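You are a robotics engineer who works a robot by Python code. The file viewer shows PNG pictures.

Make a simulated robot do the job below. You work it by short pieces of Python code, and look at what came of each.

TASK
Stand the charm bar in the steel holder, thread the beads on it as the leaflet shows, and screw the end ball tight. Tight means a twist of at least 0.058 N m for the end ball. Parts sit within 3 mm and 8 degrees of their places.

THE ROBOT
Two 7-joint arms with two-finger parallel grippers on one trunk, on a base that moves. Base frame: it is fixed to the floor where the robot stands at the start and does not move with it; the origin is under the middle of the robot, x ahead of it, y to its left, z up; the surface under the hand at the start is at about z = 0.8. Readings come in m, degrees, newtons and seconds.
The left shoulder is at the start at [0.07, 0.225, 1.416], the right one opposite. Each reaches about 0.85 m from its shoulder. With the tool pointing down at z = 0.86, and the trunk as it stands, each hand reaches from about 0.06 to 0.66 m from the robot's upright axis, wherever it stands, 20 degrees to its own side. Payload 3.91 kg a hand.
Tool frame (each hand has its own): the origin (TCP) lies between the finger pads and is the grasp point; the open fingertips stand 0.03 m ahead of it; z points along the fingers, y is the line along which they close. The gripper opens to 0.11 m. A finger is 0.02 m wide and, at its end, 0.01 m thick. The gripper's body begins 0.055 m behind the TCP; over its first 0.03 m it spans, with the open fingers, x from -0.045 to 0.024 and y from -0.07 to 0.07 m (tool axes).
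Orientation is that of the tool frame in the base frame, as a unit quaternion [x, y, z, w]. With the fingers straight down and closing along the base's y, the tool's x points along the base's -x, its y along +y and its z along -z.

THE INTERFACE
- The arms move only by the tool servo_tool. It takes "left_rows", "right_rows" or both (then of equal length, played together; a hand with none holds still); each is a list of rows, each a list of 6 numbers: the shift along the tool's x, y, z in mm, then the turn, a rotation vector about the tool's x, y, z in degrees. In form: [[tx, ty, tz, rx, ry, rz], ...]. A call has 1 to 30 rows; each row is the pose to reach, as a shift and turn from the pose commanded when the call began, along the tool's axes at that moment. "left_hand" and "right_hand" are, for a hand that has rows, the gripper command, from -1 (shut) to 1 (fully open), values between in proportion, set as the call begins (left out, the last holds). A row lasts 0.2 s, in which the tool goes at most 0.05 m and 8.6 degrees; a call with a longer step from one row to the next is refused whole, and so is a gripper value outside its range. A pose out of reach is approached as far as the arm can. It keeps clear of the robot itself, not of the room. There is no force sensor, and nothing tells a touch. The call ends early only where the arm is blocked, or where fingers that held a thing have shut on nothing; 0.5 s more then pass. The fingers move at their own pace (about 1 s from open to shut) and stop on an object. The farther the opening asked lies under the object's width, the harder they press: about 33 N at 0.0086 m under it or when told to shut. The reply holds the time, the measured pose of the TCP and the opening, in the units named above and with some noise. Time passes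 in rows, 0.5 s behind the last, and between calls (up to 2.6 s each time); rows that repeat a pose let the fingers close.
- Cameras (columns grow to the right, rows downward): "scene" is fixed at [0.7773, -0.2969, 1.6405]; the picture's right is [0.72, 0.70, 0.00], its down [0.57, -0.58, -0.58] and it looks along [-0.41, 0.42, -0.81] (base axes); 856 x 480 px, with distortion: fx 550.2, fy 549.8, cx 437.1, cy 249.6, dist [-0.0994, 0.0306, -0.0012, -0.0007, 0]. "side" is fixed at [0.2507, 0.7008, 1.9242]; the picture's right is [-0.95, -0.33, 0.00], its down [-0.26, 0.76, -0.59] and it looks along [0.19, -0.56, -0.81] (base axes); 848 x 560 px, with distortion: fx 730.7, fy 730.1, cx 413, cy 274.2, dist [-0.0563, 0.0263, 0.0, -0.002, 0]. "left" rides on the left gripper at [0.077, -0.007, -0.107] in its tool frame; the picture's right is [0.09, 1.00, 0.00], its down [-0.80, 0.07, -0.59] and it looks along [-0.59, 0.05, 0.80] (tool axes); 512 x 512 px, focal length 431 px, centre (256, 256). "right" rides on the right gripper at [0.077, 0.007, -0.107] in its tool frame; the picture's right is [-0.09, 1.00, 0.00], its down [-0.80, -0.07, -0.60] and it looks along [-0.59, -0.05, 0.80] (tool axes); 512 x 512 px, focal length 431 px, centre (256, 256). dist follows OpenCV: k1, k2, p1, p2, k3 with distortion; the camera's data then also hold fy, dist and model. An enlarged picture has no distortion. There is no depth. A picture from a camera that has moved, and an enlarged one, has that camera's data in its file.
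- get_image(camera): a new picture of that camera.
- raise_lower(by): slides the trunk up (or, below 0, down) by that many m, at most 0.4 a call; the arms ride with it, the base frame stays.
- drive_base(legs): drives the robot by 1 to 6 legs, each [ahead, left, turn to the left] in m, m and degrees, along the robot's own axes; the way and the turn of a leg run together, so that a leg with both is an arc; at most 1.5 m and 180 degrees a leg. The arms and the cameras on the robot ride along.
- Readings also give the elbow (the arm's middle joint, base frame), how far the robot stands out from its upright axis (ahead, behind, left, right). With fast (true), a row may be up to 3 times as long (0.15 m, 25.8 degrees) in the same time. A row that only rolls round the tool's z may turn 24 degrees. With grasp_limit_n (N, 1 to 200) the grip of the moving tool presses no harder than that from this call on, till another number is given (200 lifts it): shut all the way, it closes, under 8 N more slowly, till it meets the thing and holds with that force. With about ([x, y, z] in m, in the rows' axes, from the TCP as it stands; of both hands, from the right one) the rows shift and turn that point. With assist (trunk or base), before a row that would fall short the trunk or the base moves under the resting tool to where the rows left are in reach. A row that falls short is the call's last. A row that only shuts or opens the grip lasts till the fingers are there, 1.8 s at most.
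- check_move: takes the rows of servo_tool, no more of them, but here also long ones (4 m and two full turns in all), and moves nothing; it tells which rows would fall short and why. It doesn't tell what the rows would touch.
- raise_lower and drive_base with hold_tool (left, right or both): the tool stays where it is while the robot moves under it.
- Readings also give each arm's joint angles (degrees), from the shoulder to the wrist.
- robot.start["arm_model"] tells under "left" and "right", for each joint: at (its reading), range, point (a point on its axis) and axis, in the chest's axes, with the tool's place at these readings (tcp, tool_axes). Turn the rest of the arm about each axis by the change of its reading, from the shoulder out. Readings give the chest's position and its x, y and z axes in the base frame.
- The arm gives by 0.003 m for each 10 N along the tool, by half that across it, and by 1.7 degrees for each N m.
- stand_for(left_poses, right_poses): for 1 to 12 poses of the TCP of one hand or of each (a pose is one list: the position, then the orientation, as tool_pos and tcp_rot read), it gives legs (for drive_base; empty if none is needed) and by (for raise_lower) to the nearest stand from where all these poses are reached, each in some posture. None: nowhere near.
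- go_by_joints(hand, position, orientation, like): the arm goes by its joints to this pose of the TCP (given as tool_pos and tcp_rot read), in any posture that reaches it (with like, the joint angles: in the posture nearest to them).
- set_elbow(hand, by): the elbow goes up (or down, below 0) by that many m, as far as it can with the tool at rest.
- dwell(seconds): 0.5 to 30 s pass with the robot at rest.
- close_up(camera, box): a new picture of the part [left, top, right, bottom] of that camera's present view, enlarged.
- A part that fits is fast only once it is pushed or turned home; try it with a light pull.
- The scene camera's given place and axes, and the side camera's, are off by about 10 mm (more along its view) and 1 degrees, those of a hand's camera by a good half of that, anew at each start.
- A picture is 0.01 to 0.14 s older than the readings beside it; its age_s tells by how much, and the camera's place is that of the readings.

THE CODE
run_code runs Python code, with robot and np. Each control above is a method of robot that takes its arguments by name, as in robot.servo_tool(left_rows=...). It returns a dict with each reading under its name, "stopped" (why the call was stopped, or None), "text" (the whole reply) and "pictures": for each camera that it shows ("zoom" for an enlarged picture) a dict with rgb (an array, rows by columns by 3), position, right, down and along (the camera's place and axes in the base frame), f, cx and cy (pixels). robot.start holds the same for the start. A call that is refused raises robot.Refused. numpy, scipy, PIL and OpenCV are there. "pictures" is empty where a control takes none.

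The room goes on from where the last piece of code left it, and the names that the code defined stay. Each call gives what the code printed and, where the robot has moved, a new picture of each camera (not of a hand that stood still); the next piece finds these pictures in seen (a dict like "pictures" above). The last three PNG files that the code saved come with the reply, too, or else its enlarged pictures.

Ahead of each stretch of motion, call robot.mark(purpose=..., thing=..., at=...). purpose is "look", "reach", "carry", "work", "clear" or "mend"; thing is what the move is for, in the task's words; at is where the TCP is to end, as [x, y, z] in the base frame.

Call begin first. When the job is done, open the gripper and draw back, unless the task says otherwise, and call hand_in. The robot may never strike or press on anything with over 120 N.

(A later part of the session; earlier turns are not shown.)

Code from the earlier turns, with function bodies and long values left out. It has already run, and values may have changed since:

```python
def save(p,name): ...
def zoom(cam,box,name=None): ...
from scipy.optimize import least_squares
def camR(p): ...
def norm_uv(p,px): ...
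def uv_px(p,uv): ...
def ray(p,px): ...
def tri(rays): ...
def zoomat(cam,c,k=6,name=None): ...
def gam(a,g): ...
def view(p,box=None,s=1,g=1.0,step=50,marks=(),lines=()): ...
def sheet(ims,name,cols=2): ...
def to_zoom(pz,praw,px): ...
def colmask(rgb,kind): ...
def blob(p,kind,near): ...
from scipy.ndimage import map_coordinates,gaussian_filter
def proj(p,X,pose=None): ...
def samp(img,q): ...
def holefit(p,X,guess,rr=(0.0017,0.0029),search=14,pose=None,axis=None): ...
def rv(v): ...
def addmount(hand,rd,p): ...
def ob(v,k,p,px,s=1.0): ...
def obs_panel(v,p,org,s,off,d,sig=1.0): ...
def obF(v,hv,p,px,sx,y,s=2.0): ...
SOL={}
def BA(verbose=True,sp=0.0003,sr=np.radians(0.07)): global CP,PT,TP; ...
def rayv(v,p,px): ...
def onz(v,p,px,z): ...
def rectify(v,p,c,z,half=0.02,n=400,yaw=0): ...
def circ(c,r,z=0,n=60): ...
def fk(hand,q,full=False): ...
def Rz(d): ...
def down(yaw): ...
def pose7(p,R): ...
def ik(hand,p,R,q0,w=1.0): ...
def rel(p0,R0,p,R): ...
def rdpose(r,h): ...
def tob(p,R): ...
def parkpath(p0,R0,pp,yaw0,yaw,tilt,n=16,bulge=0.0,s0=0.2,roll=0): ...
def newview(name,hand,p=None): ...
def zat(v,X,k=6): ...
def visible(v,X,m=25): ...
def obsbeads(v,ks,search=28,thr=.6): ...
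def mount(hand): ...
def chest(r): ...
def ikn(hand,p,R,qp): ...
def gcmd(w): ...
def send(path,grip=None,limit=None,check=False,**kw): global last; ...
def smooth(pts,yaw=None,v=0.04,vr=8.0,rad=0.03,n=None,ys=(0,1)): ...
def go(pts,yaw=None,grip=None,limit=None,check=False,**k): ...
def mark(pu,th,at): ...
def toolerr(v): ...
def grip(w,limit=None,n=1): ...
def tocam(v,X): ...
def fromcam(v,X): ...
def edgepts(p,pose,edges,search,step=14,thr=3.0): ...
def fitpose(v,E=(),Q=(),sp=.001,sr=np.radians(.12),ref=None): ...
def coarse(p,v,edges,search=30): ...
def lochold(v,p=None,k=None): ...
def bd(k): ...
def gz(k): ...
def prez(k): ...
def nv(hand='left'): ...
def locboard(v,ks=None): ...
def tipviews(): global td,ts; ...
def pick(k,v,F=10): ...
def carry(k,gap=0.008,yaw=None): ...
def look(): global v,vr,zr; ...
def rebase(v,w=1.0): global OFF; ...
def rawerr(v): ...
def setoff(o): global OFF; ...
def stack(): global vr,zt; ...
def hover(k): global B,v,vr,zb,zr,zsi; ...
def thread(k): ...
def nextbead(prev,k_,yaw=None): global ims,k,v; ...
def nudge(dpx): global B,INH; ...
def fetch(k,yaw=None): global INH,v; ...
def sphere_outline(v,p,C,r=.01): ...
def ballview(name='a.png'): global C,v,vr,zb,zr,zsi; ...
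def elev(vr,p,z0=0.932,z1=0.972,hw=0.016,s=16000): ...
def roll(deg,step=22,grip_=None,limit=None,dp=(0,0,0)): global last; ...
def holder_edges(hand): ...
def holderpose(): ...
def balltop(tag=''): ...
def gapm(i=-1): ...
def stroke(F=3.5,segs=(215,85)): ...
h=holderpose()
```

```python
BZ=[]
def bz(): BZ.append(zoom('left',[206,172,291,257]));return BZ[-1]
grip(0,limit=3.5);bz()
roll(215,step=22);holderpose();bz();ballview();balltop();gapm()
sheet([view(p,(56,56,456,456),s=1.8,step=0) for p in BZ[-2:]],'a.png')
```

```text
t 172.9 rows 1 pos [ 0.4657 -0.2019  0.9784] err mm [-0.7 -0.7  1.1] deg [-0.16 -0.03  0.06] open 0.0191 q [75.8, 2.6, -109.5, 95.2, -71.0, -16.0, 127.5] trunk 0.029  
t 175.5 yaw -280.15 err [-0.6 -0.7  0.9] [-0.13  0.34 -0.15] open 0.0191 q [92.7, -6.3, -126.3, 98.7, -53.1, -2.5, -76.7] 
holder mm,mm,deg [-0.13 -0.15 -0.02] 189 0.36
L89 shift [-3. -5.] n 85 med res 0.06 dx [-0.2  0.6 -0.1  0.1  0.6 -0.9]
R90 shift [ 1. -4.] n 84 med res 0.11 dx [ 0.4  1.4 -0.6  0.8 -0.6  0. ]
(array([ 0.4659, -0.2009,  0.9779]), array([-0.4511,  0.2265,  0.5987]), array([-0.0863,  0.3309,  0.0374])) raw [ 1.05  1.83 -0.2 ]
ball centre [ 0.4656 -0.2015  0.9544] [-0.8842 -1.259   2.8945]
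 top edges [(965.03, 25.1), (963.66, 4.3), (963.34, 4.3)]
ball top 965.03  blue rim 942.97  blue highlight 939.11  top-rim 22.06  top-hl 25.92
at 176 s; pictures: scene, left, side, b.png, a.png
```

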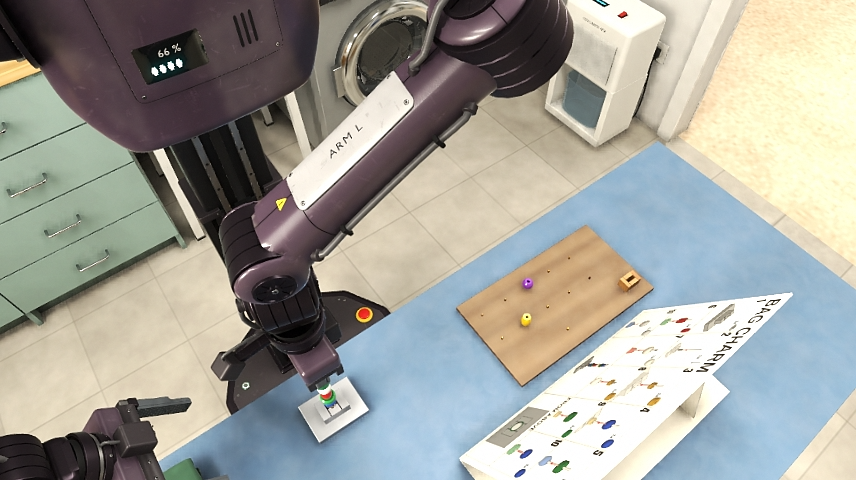

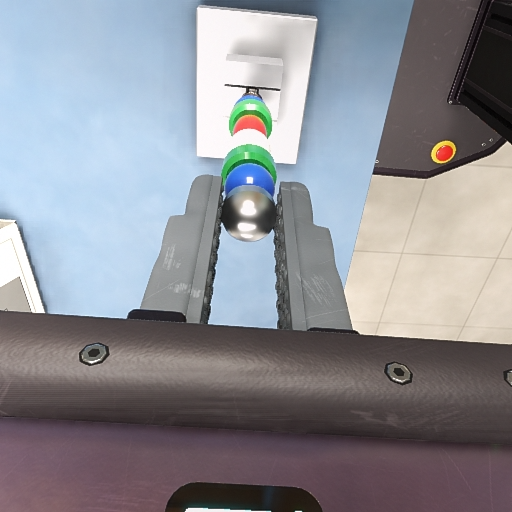

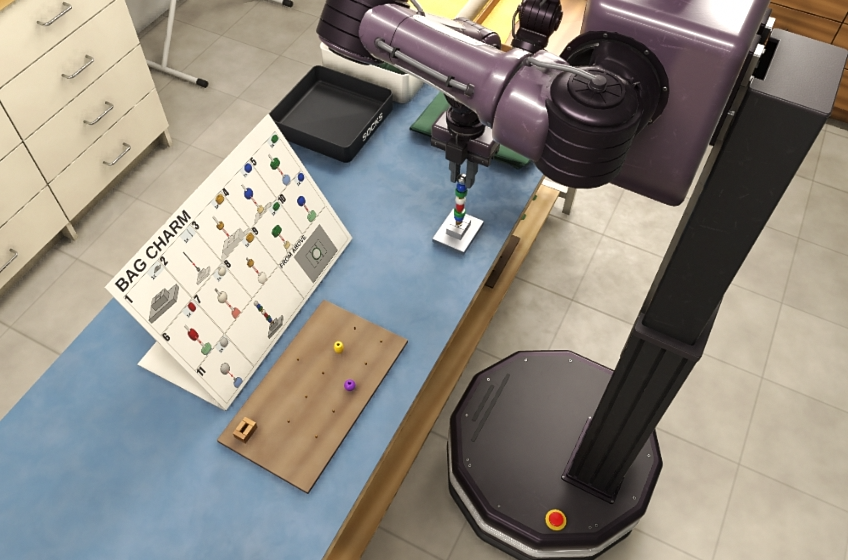

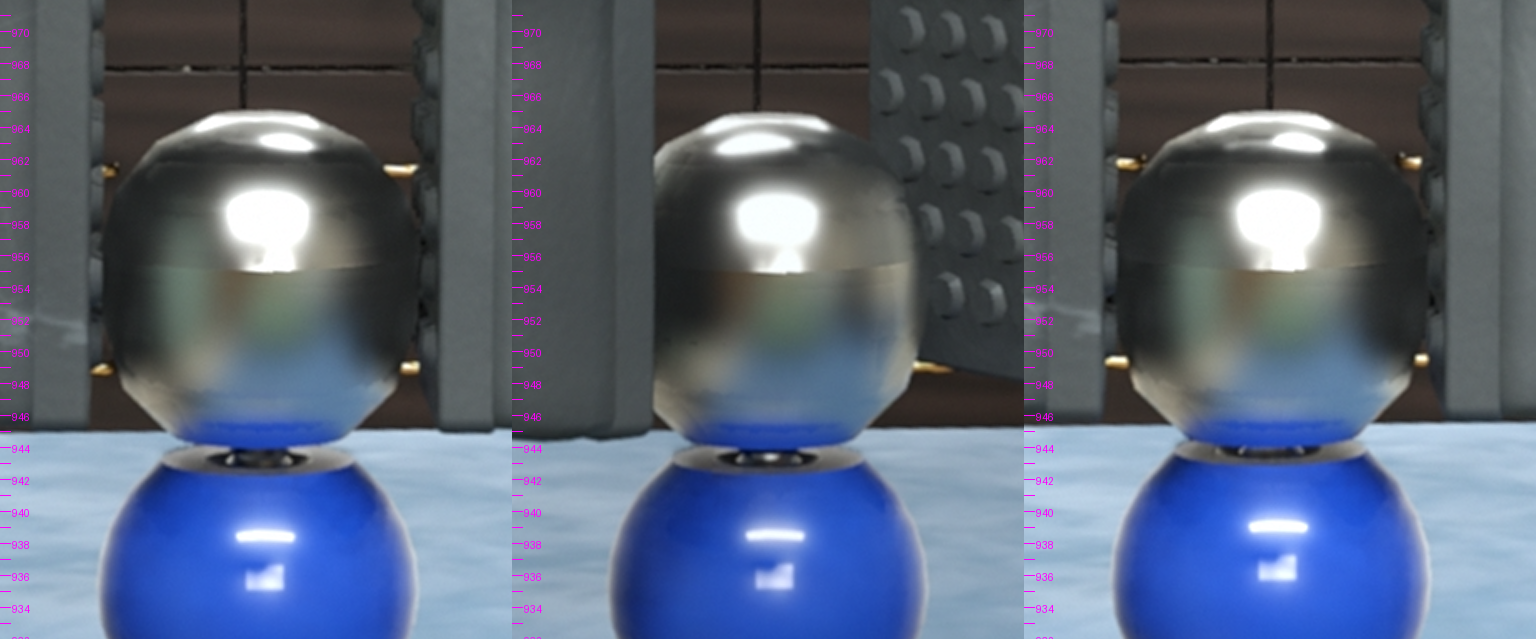

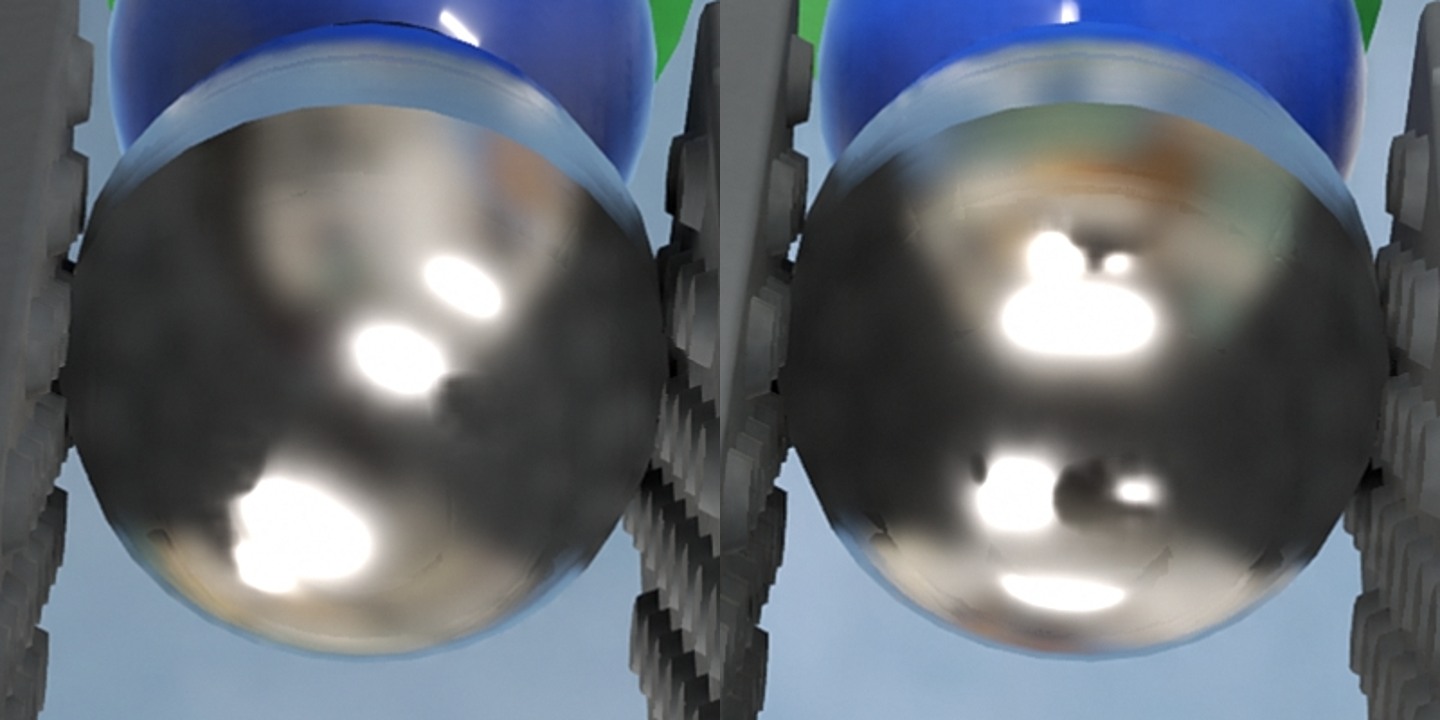

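```python
roll(85,step=22);h=holderpose();bz();assert abs(h[2])<1
grip(0.030)
roll(-300,step=23.5)
holderpose();ballview();balltop();gapm()
sheet([view(p,(56,56,456,456),s=1.8,step=0) for p in BZ[-2:]],'a.png')
```

```text
t 177.0 yaw -365.15 err [ 0.1 -0.8  0.8] [ 0.12  0.11 -0.01] open 0.0191 q [97.4, -10.2, -131.1, 99.4, -47.1, 0.8, -157.8] 
holder mm,mm,deg [-0.11 -0.15 -0.05] 190 0.38
t 177.9 rows 1 pos [ 0.4662 -0.2032  0.9777] err mm [-0.2 -2.   0.4] deg [ 0.24  0.22 -0.01] open 0.0303 q [97.3, -10.2, -131.1, 99.3, -47.2, 0.9, -157.7] trunk 0.029  
t 181.1 yaw -65.14999999999998 err [-1.5 -0.4  1.7] [0.06 0.1  0.15] open 0.0303 q [74.9, 3.0, -108.5, 95.0, -72.0, -16.8, 127.1] 
holder mm,mm,deg [-0.14 -0.12  0.  ] 190 0.43
L91 shift [-7.  5.] n 107 med res 0.08 dx [ 0.7  0.9 -0.   1.   0.3 -2.5]
R92 shift [ 1. -4.] n 82 med res 0.1 dx [ 0.4  1.3 -0.7  0.9 -0.5  0.2]
(array([ 0.4655, -0.2002,  0.9774]), array([-0.9262,  0.9304,  0.1833]), array([0.0431, 0.1357, 0.0974])) raw [ 0.57  2.53 -0.62]
ball centre [ 0.4653 -0.1997  0.954 ] [-1.2281  0.4815  2.4778]
 top edges [(964.41, 27.1), (963.16, 5.9)]
ball top 964.41  blue rim 942.47  blue highlight 938.65  top-rim 21.94  top-hl 25.76
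at 181 s; pictures: scene, left, side, b.png, a.png
```

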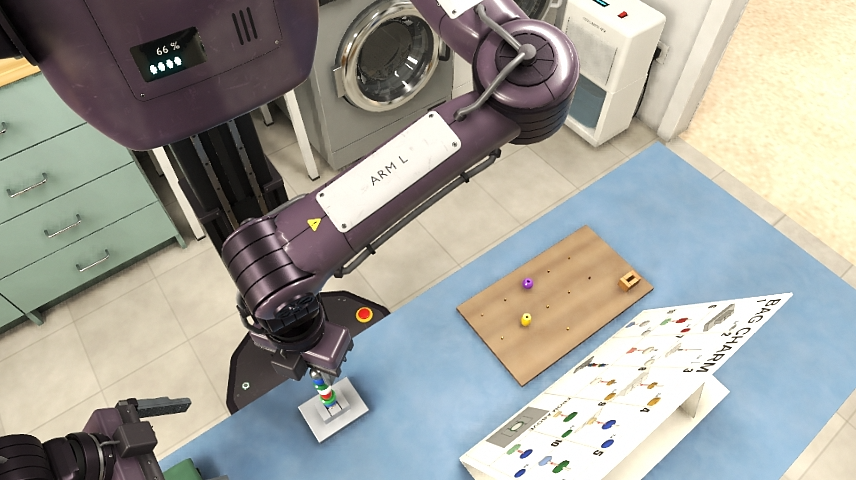

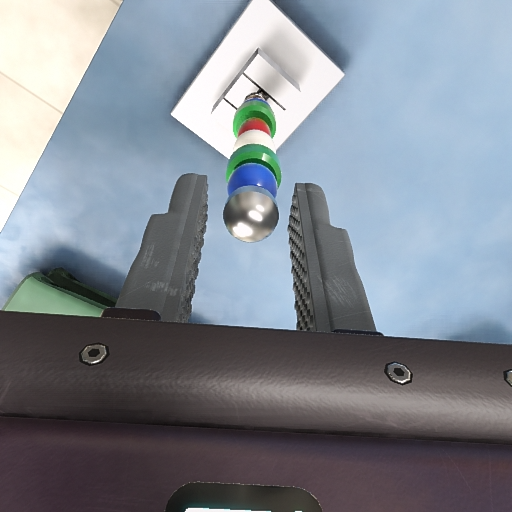

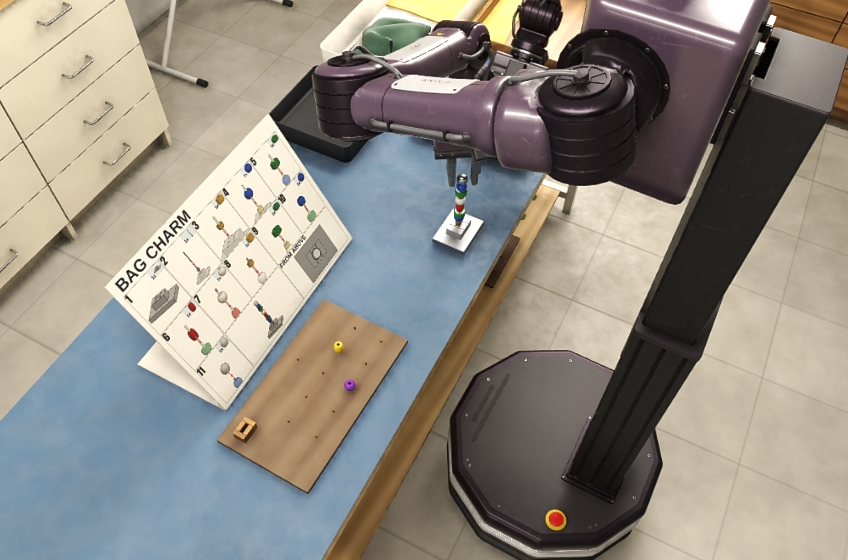

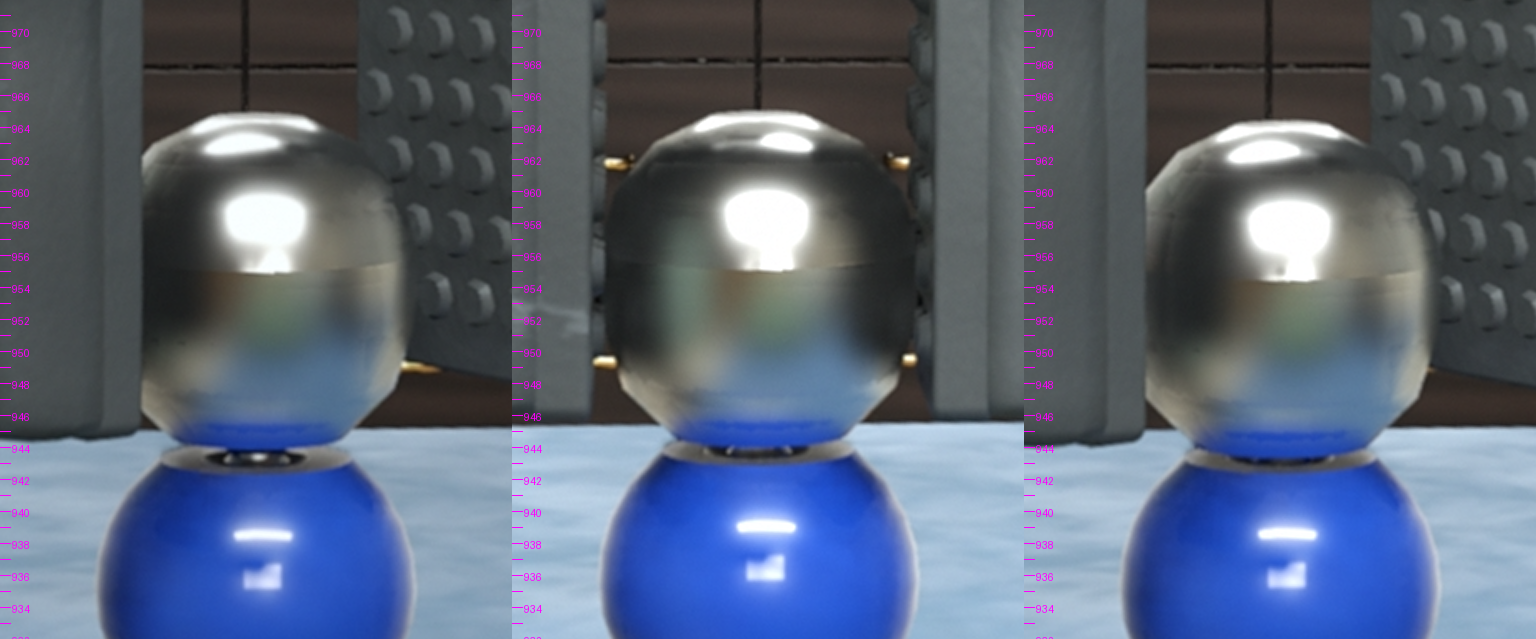

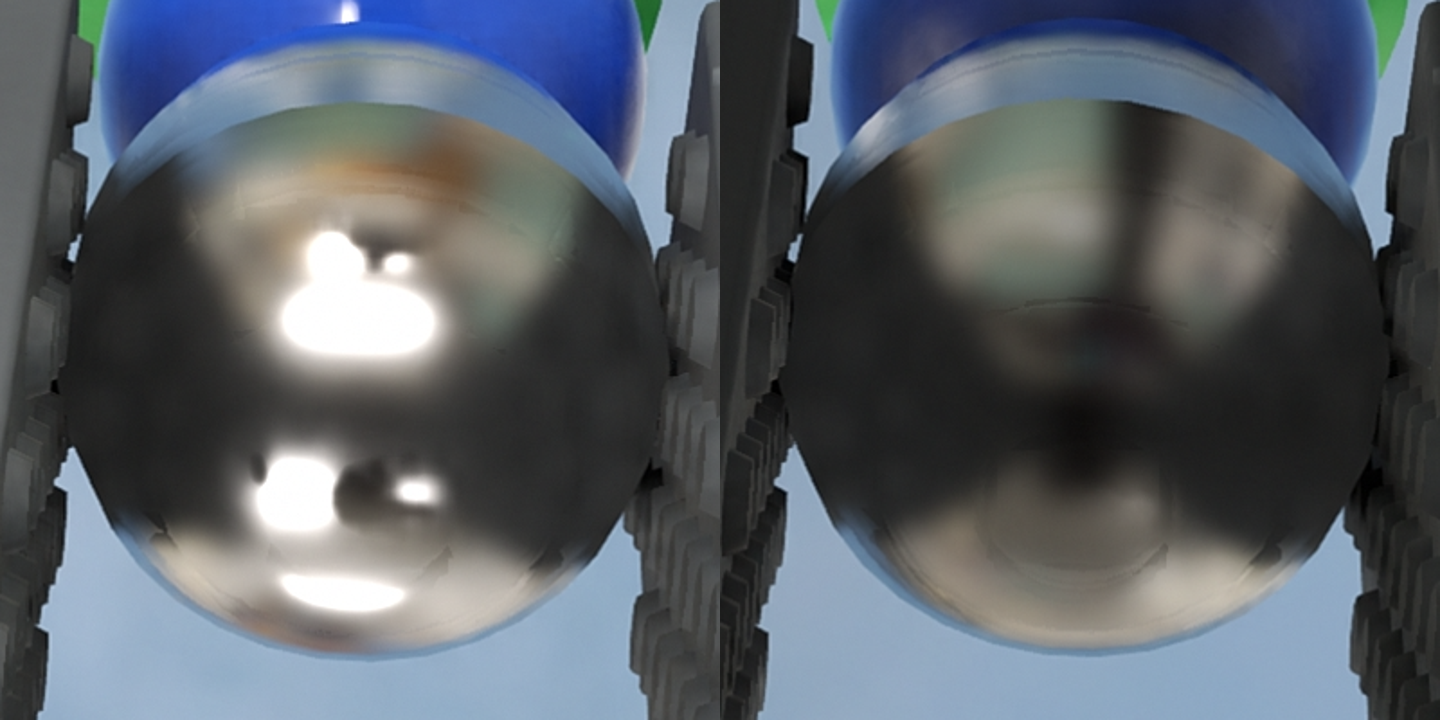

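```python
def camintool():
    Rm,tm=mount('left');d=SOL['c','left'];return Rm@rv(d[3:]),tm+Rm@d[:3]
def facet(p,show=False,N=24):
    a=gaussian_filter(np.asarray(p['rgb']).astype(float),(1,1.0,0));g=np.gradient(a,axis=0)
    s=-(g[...,2]*1.5-g[...,0]*.5)
    xs=np.arange(140,385);cx=262
    best=max(((np.clip(s[np.round(y0+.86*(168-np.sqrt(168**2-(xs-c)**2))).astype(int),xs],0,6).mean(),y0,c) for y0 in range(90,135) for c in range(250,275,2)))
    _,y0,c=best;yy=np.round(y0+.86*(168-np.sqrt(168**2-(xs-c)**2))).astype(int);P=[]
    for x,y in zip(xs,yy):
        w=s[y-5:y+6,x];i=w.argmax()
        if 0<i<10 and w[i]>3: P.append((x+.5,y-5+i+.5+.5*(w[i-1]-w[i+1])/(w[i-1]-2*w[i]+w[i+1])))
    P=np.array(P);R,t=camintool();d=np.c_[norm_uv(p,P),np.ones(len(P))]@R.T;X=(t+d*((0.0215-t[2])/d[:,2])[:,None])[:,:2]*1e3
    o=least_squares(lambda q:np.linalg.norm(X-q[:2],axis=1)-10,[0,0],loss='soft_l1',f_scale=.05);Y=X-o.x
    th=np.arctan2(Y[:,1],Y[:,0]);r=np.linalg.norm(Y,axis=1);out=[]
    for n in ([N] if not show else [16,20,24,28,32]):
        A=np.c_[np.cos(n*th),np.sin(n*th),np.vander(th,5)];q=np.linalg.lstsq(A,r,rcond=None)[0]
        out.append((n,float(np.hypot(*q[:2]).round(4)),float((np.degrees(np.arctan2(q[1],q[0]))/n).round(2))))
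    print('facets',out,o.x.round(2),len(P));return out[0][2]
for p in BZ: facet(p,True)
```

```text
facets [(16, 0.0136, 3.43), (20, 0.0037, 5.87), (24, 0.0047, 2.23), (28, 0.002, 1.75), (32, 0.0142, -4.31)] [-0.61 -0.01] 227
facets [(16, 0.0024, 2.67), (20, 0.0016, -8.23), (24, 0.0008, 2.92), (28, 0.0029, 5.48), (32, 0.0186, 4.48)] [-0.53  0.04] 245
facets [(16, 0.0008, -4.39), (20, 0.0021, 8.82), (24, 0.0031, 1.49), (28, 0.0022, 4.93), (32, 0.0186, 3.51)] [-0.4  0. ] 245
at 181 s; pictures: none, as the robot has not moved
```

```python
def wrap(d): return (d+5.625)%11.25-5.625
grip(0,limit=3.5);ph=facet(bz())
for s in (70,70,75,85):
    roll(s,step=22);h=holderpose();p2=facet(bz());d=wrap(p2-ph);ph=p2;print('slip mod 11.25',d)
    if abs(h[2])>.5 or abs(d+.012*s)>1.3: break
ballview();balltop()
try: gapm()
except Exception as e: print(e)
```

```text
t 182.9 rows 1 pos [ 0.4651 -0.2016  0.9785] err mm [-1.3 -0.4  1.2] deg [ 0.   0.  -0.1] open 0.0191 q [74.8, 2.9, -108.5, 95.0, -71.9, -17.0, 126.8] trunk 0.029  
facets [(24, 0.0126, -7.19)] [-0.73  0.  ] 224
t 184.3 yaw -135.14999999999998 err [-0.1 -0.3  0.1] [0.04 0.51 0.18] open 0.0192 q [84.1, -1.2, -118.3, 96.6, -62.4, -8.7, 62.2] 
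holder mm,mm,deg [-0.14 -0.13  0.01] 190 0.39
facets [(24, 0.0034, 2.73)] [-0.66 -0.01] 238
slip mod 11.25 -1.33
t 185.9 yaw -205.14999999999998 err [ 0.3 -0.8  0.2] [0.27 0.17 0.19] open 0.0192 q [92.8, -7.0, -127.1, 98.2, -52.6, -2.2, -1.2] 
holder mm,mm,deg [-0.13 -0.15 -0.04] 169 0.38
facets [(24, 0.0053, -4.06)] [-0.49  0.02] 233
slip mod 11.25 4.460000000000001
L93 shift [7. 5.] n 83 med res 0.1 dx [ 0.6  0.6 -0.8  0.5 -0.9  1. ]
R94 shift [ 2. -3.] n 83 med res 0.1 dx [ 0.5  1.3 -0.7  0.7 -0.3 -0.1]
(array([ 0.4666, -0.201 ,  0.9772]), array([ 0.2101,  0.1387, -0.0382]), array([0.2296, 0.0908, 0.197 ])) raw [ 1.71  1.74 -0.84]
ball centre [ 0.467  -0.2012  0.9538] [ 0.4773 -1.0326  2.2538]
 top edges []
list index out of range
at 186 s; pictures: scene, left, side, a.png, b.png
```

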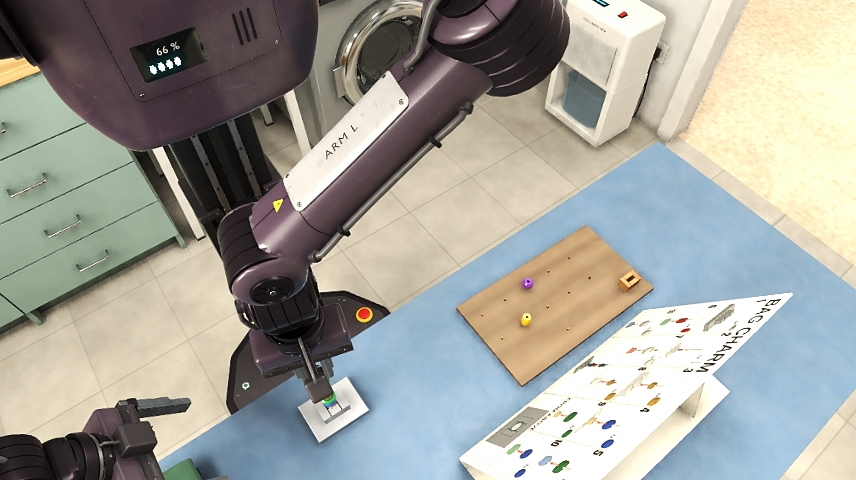

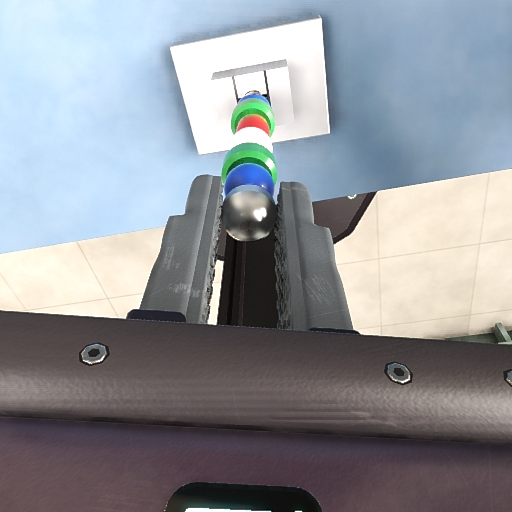

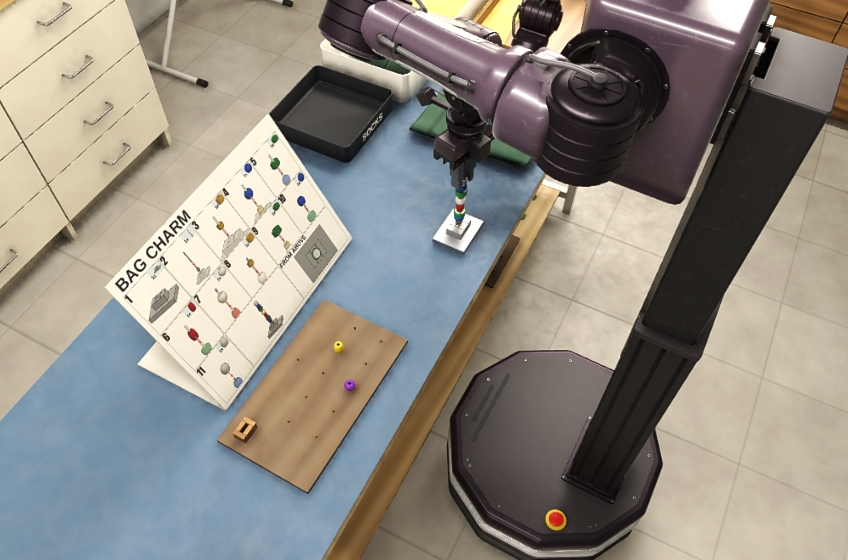

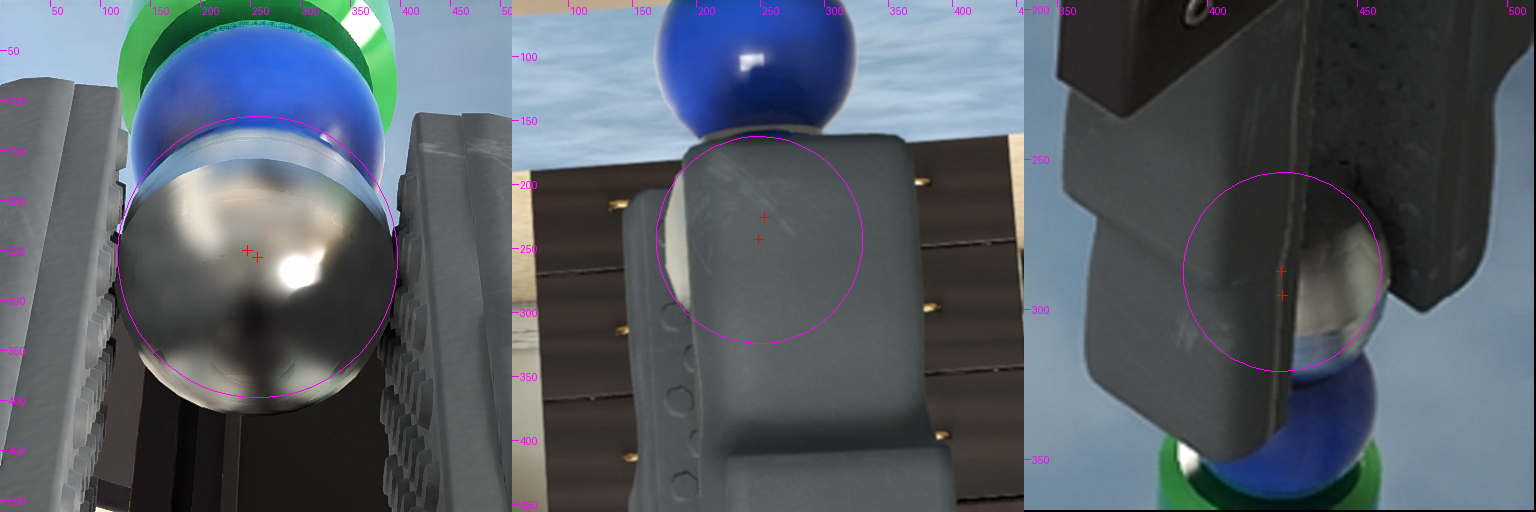

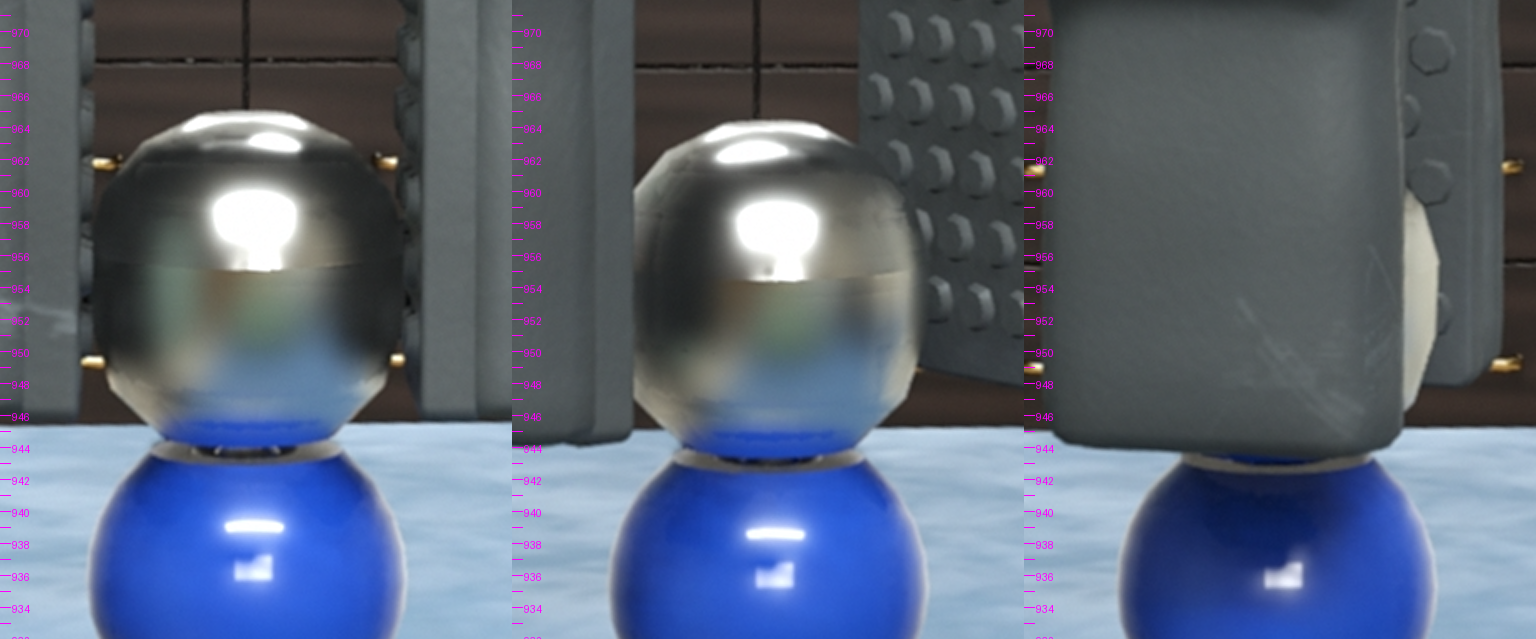

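```python
_facet=facet
def facet(p): return _facet(p,False,32)
for p in BZ[-3:]: ph=facet(p)
```

```text
facets [(32, 0.0152, -0.07)] [-0.73  0.  ] 224
facets [(32, 0.0133, 0.31)] [-0.66 -0.01] 238
facets [(32, 0.0205, 0.24)] [-0.49  0.02] 233
at 186 s; pictures: none, as the robot has not moved
```

```python
for s in (75,85):
    roll(s,step=22);h=holderpose();p2=facet(bz());d=wrap(p2-ph);ph=p2;print('slip mod 11.25',d)
    ballview();balltop()
    try: gapm()
    except Exception as e: print(e)
    if abs(h[2])>.5 or abs(d+.006*s)>1.3: break
```

```text
t 187.3 yaw -280.15 err [ 0.3 -0.8  0.2] [ 0.03  0.32 -0.15] open 0.0194 q [91.6, -6.2, -126.0, 97.9, -53.9, -3.0, -77.5] 
holder mm,mm,deg [-0.13 -0.15 -0.02] 191 0.38
facets [(32, 0.0189, -1.78)] [-0.36  0.02] 245
slip mod 11.25 -2.02
L95 shift [ 1. -3.] n 87 med res 0.07 dx [ 0.1  0.5 -0.6  0.  -0.1 -0.3]
R96 shift [ 1. -4.] n 83 med res 0.13 dx [ 0.5  1.3 -0.4  0.5 -0.4  0.1]
(array([ 0.4667, -0.2012,  0.9774]), array([ 0.36  , -0.0365,  0.1033]), array([ 0.1898,  0.3346, -0.0624])) raw [ 1.86  1.56 -0.7 ]
ball centre [ 0.4664 -0.2016  0.9539] [-0.0754 -1.4085  2.397 ]
 top edges [(964.22, 28.1), (962.78, 5.7)]
ball top 964.22  blue rim 942.59  blue highlight 938.84  top-rim 21.62  top-hl 25.38
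at 187 s; pictures: scene, left, side, a.png, b.png
```

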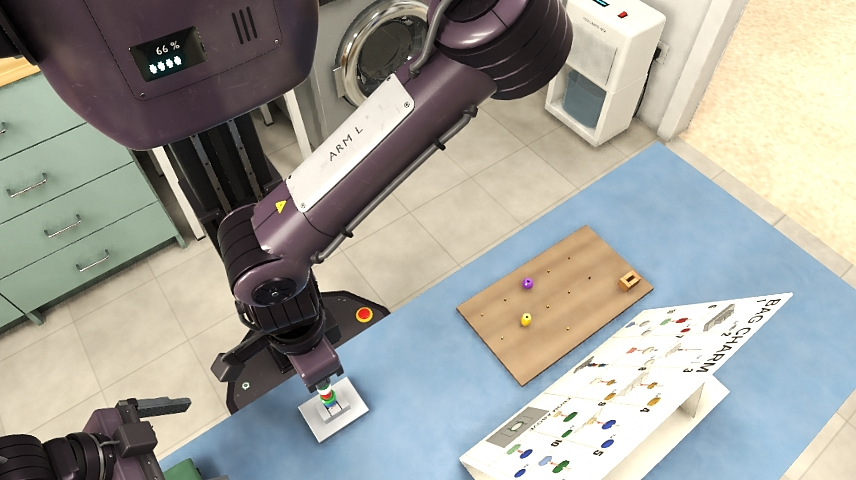

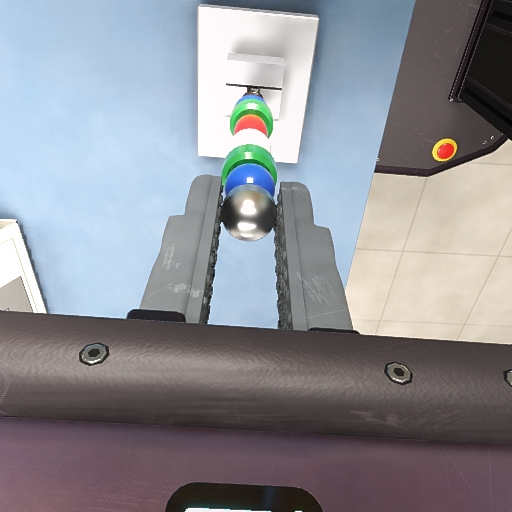

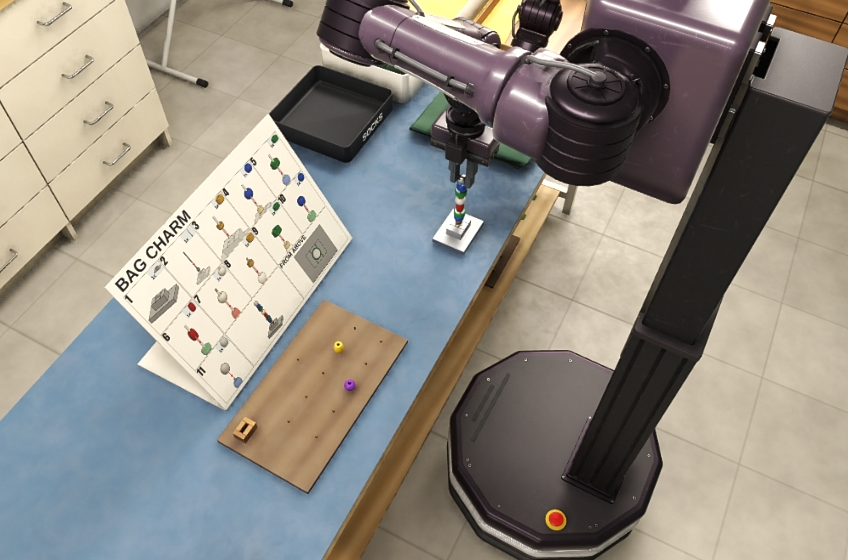

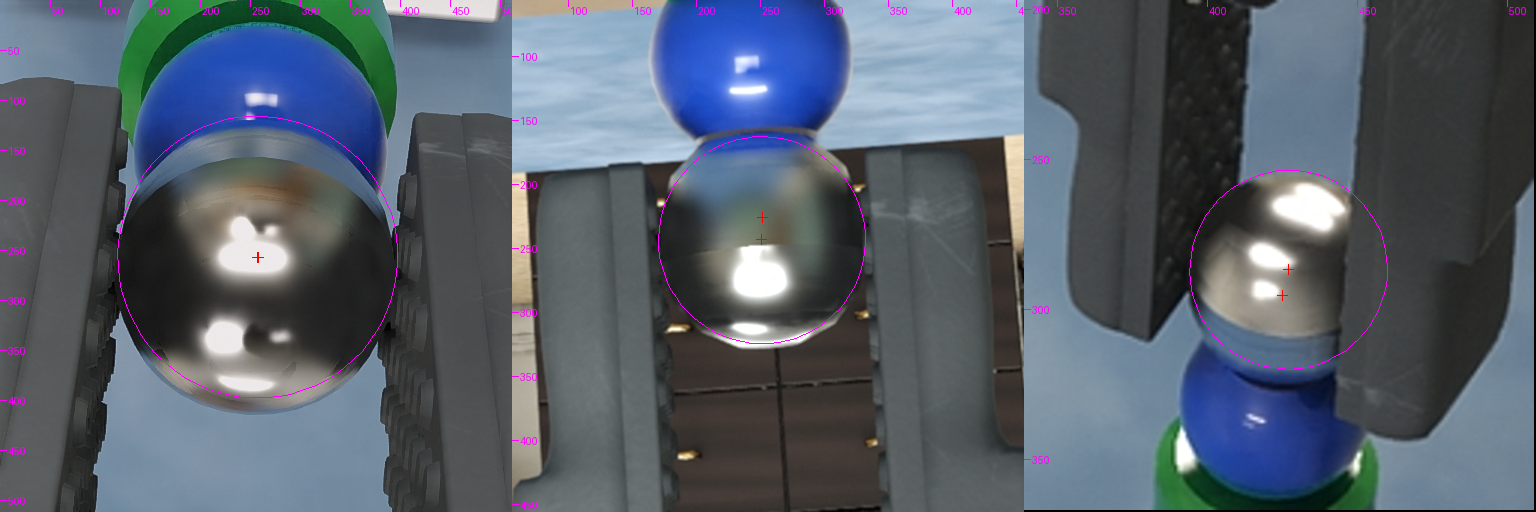

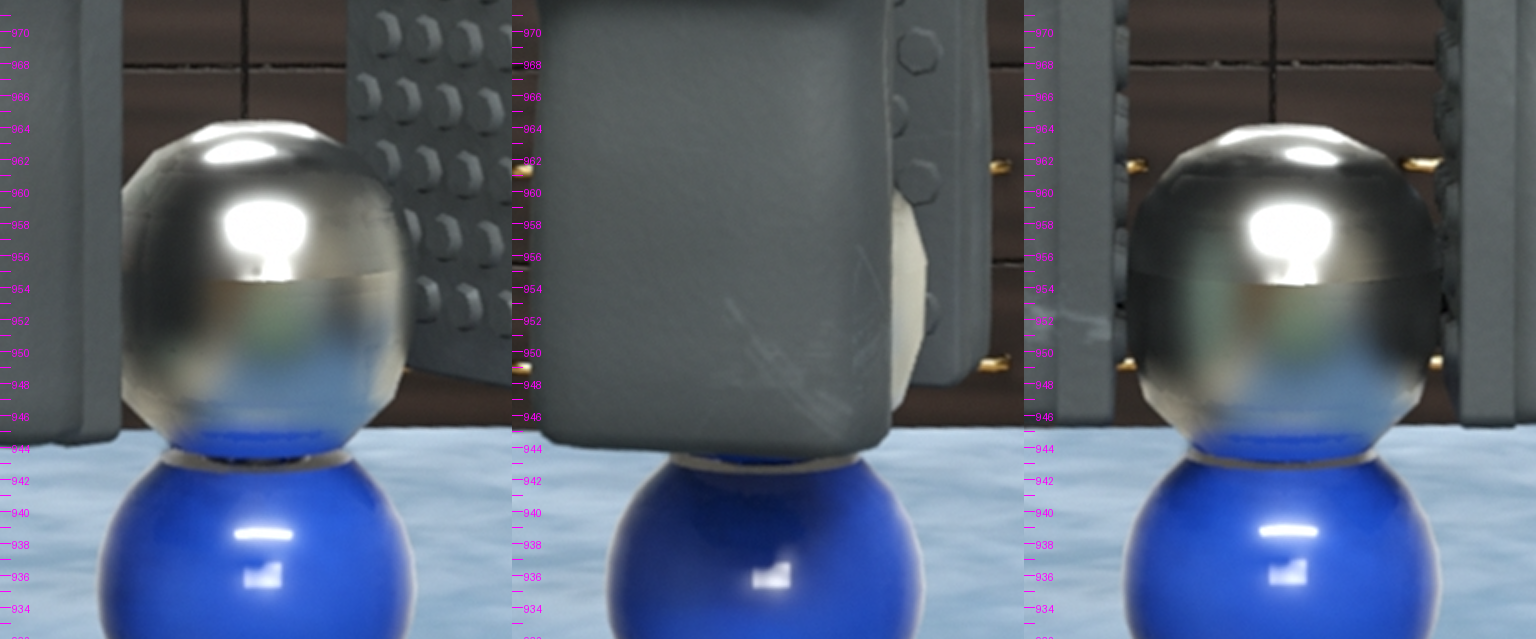

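```python
for s in (40,45):
    roll(s,step=20);h=holderpose();p2=facet(bz());d=wrap(p2-ph);ph=p2;print('slip mod 11.25',d)
    if abs(h[2])>.5 or abs(d+.01*s)>1.5: break
ballview();balltop()
try: gapm()
except Exception as e: print(e)
```

```text
t 188.0 yaw -320.15 err [-0.9 -0.4  1.3] [0.18 0.19 0.14] open 0.0194 q [92.6, -6.7, -126.5, 98.4, -53.3, -2.5, -116.3] 
holder mm,mm,deg [-0.13 -0.15 -0.03] 191 0.37
facets [(32, 0.0179, -2.11)] [-0.29  0.01] 245
slip mod 11.25 -0.33000000000000007
t 189.1 yaw -365.15 err [-1.2 -0.   0.9] [ 0.    0.   -0.24] open 0.0194 q [96.7, -9.9, -131.0, 99.1, -47.3, 0.3, -158.5] 
holder mm,mm,deg [-0.12 -0.15 -0.05] 191 0.39
facets [(32, 0.0203, -2.27)] [-0.32  0.01] 245
slip mod 11.25 -0.16000000000000014
L97 shift [2. 3.] n 81 med res 0.08 dx [-0.5 -0.2  0.9 -0.4  1.   1.9]
R98 shift [ 1. -3.] n 78 med res 0.13 dx [ 0.4  1.2 -0.6  0.7 -0.2  0. ]
(array([ 0.466 , -0.2012,  0.977 ]), array([-0.3597, -0.0397, -0.2998]), array([ 0.0187,  0.1898, -0.2029])) raw [ 1.14  1.56 -1.1 ]
ball centre [ 0.4654 -0.2011  0.9535] [-1.0511 -0.8581  1.9957]
 top edges []
list index out of range
at 189 s; pictures: scene, left, side, a.png, b.png
```

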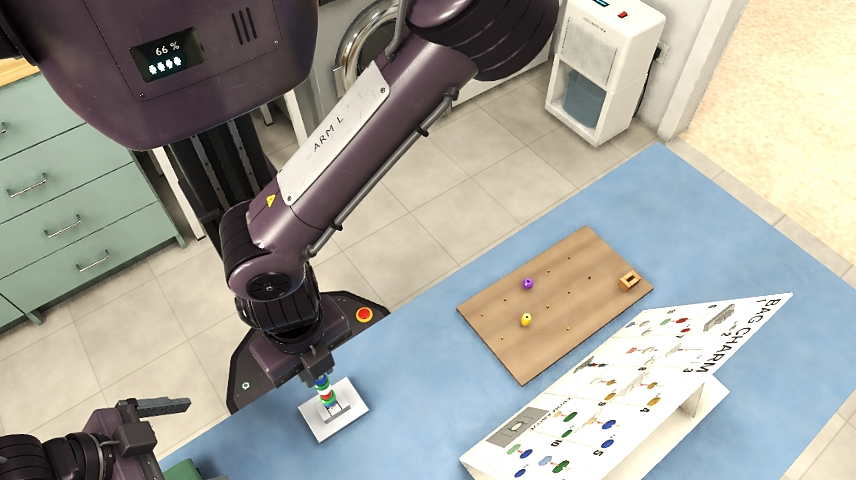

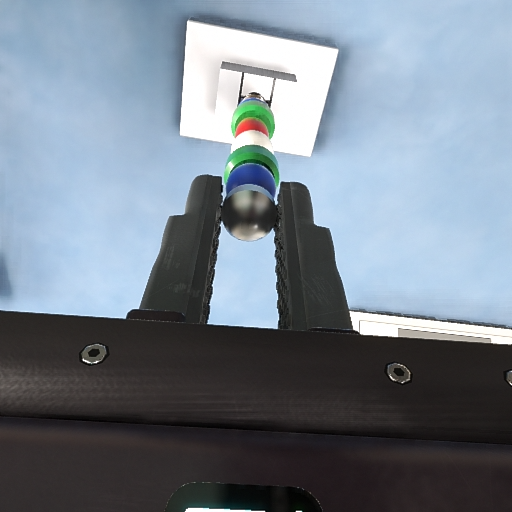

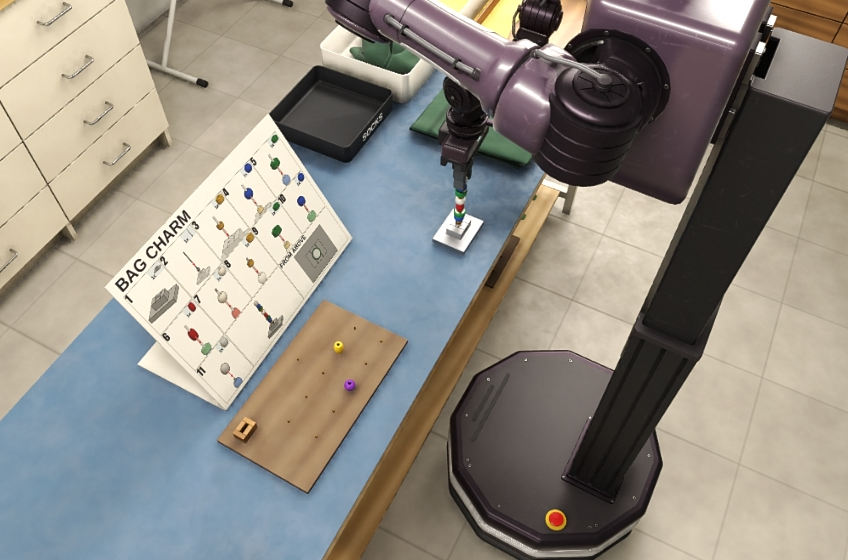

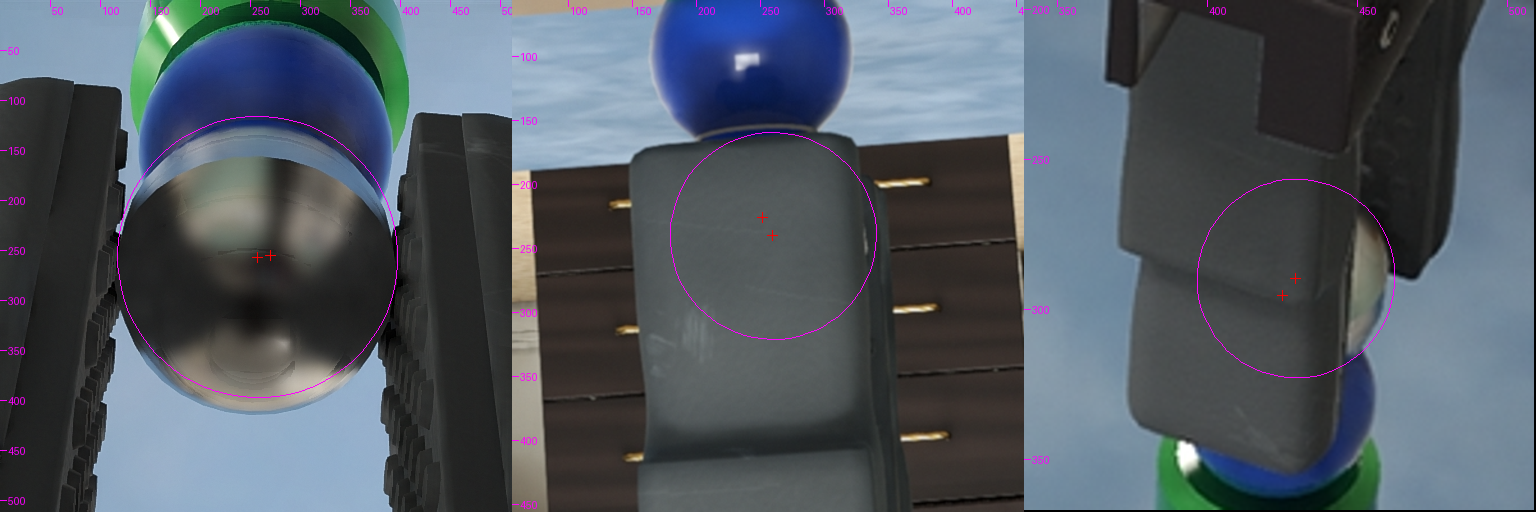

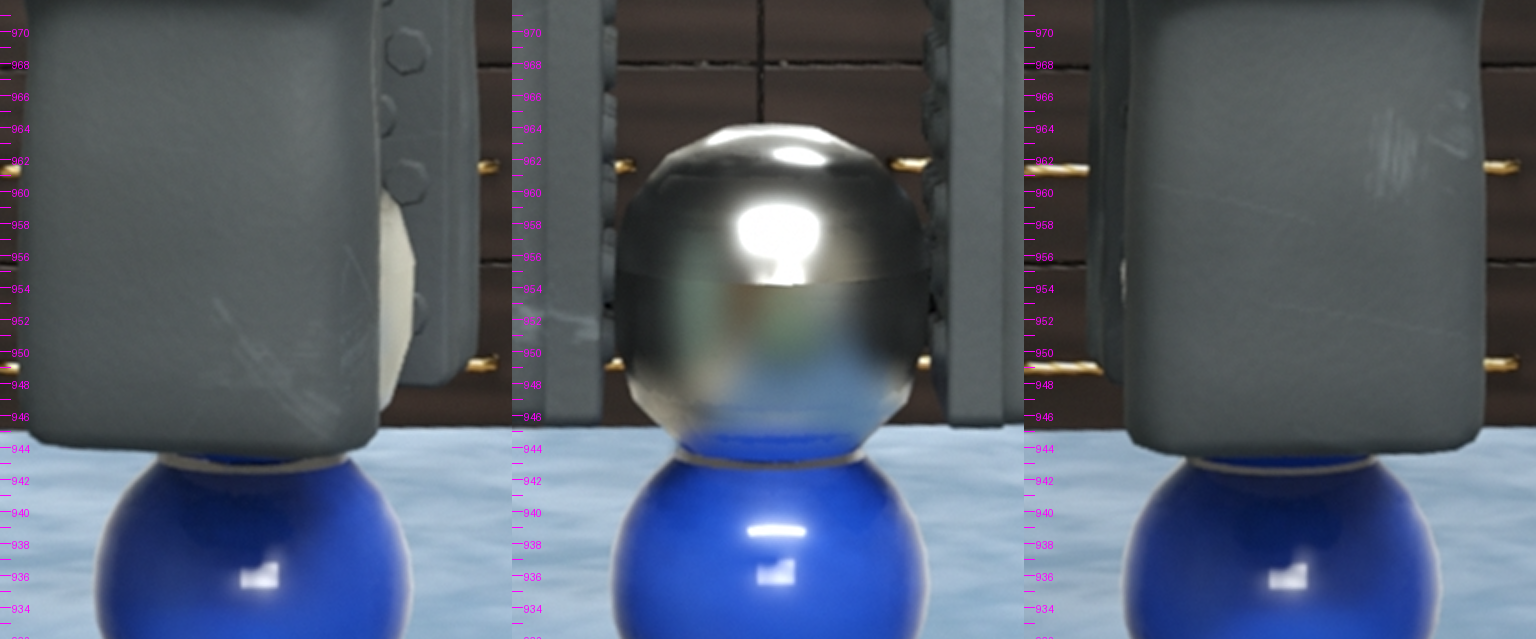

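```python
grip(0.030)
roll(-265,step=23.5)
holderpose();ballview();balltop();gapm();ph=facet(bz());print('expected',wrap(-2.27+265))
```

```text
t 189.8 rows 1 pos [ 0.4656 -0.2014  0.9786] err mm [-0.8 -0.2  1.3] deg [ 0.13  0.34 -0.01] open 0.0304 q [96.7, -9.9, -130.9, 99.0, -47.5, 0.6, -158.2] trunk 0.029  
t 192.9 yaw -100.14999999999998 err [ 1.1 -0.7  0.3] [0.09 0.07 0.01] open 0.0304 q [75.0, 2.9, -108.5, 94.9, -72.0, -16.6, 91.9] 
holder mm,mm,deg [-0.11 -0.12 -0.02] 191 0.48
L99 shift [-5. -6.] n 89 med res 0.13 dx [ 0.5 -1.  -1.1 -0.3 -0.5  0.4]
R100 shift [ 1. -4.] n 83 med res 0.09 dx [ 0.6  1.5 -0.7  0.7 -0.2  0.2]
(array([ 0.4665, -0.2   ,  0.9779]), array([0.0969, 1.1703, 0.6219]), array([0.052 , 0.0292, 0.1053])) raw [ 1.6   2.77 -0.18]
ball centre [ 0.4666 -0.1995  0.9544] [0.1487 0.709  2.9159]
 top edges [(963.72, 28.7)]
ball top 963.72  blue rim 942.28  blue highlight 938.53  top-rim 21.44  top-hl 25.19
facets [(32, 0.0219, 4.86)] [-0.31  0.01] 227
expected 3.980000000000018
at 193 s; pictures: scene, left, side, a.png, b.png
```

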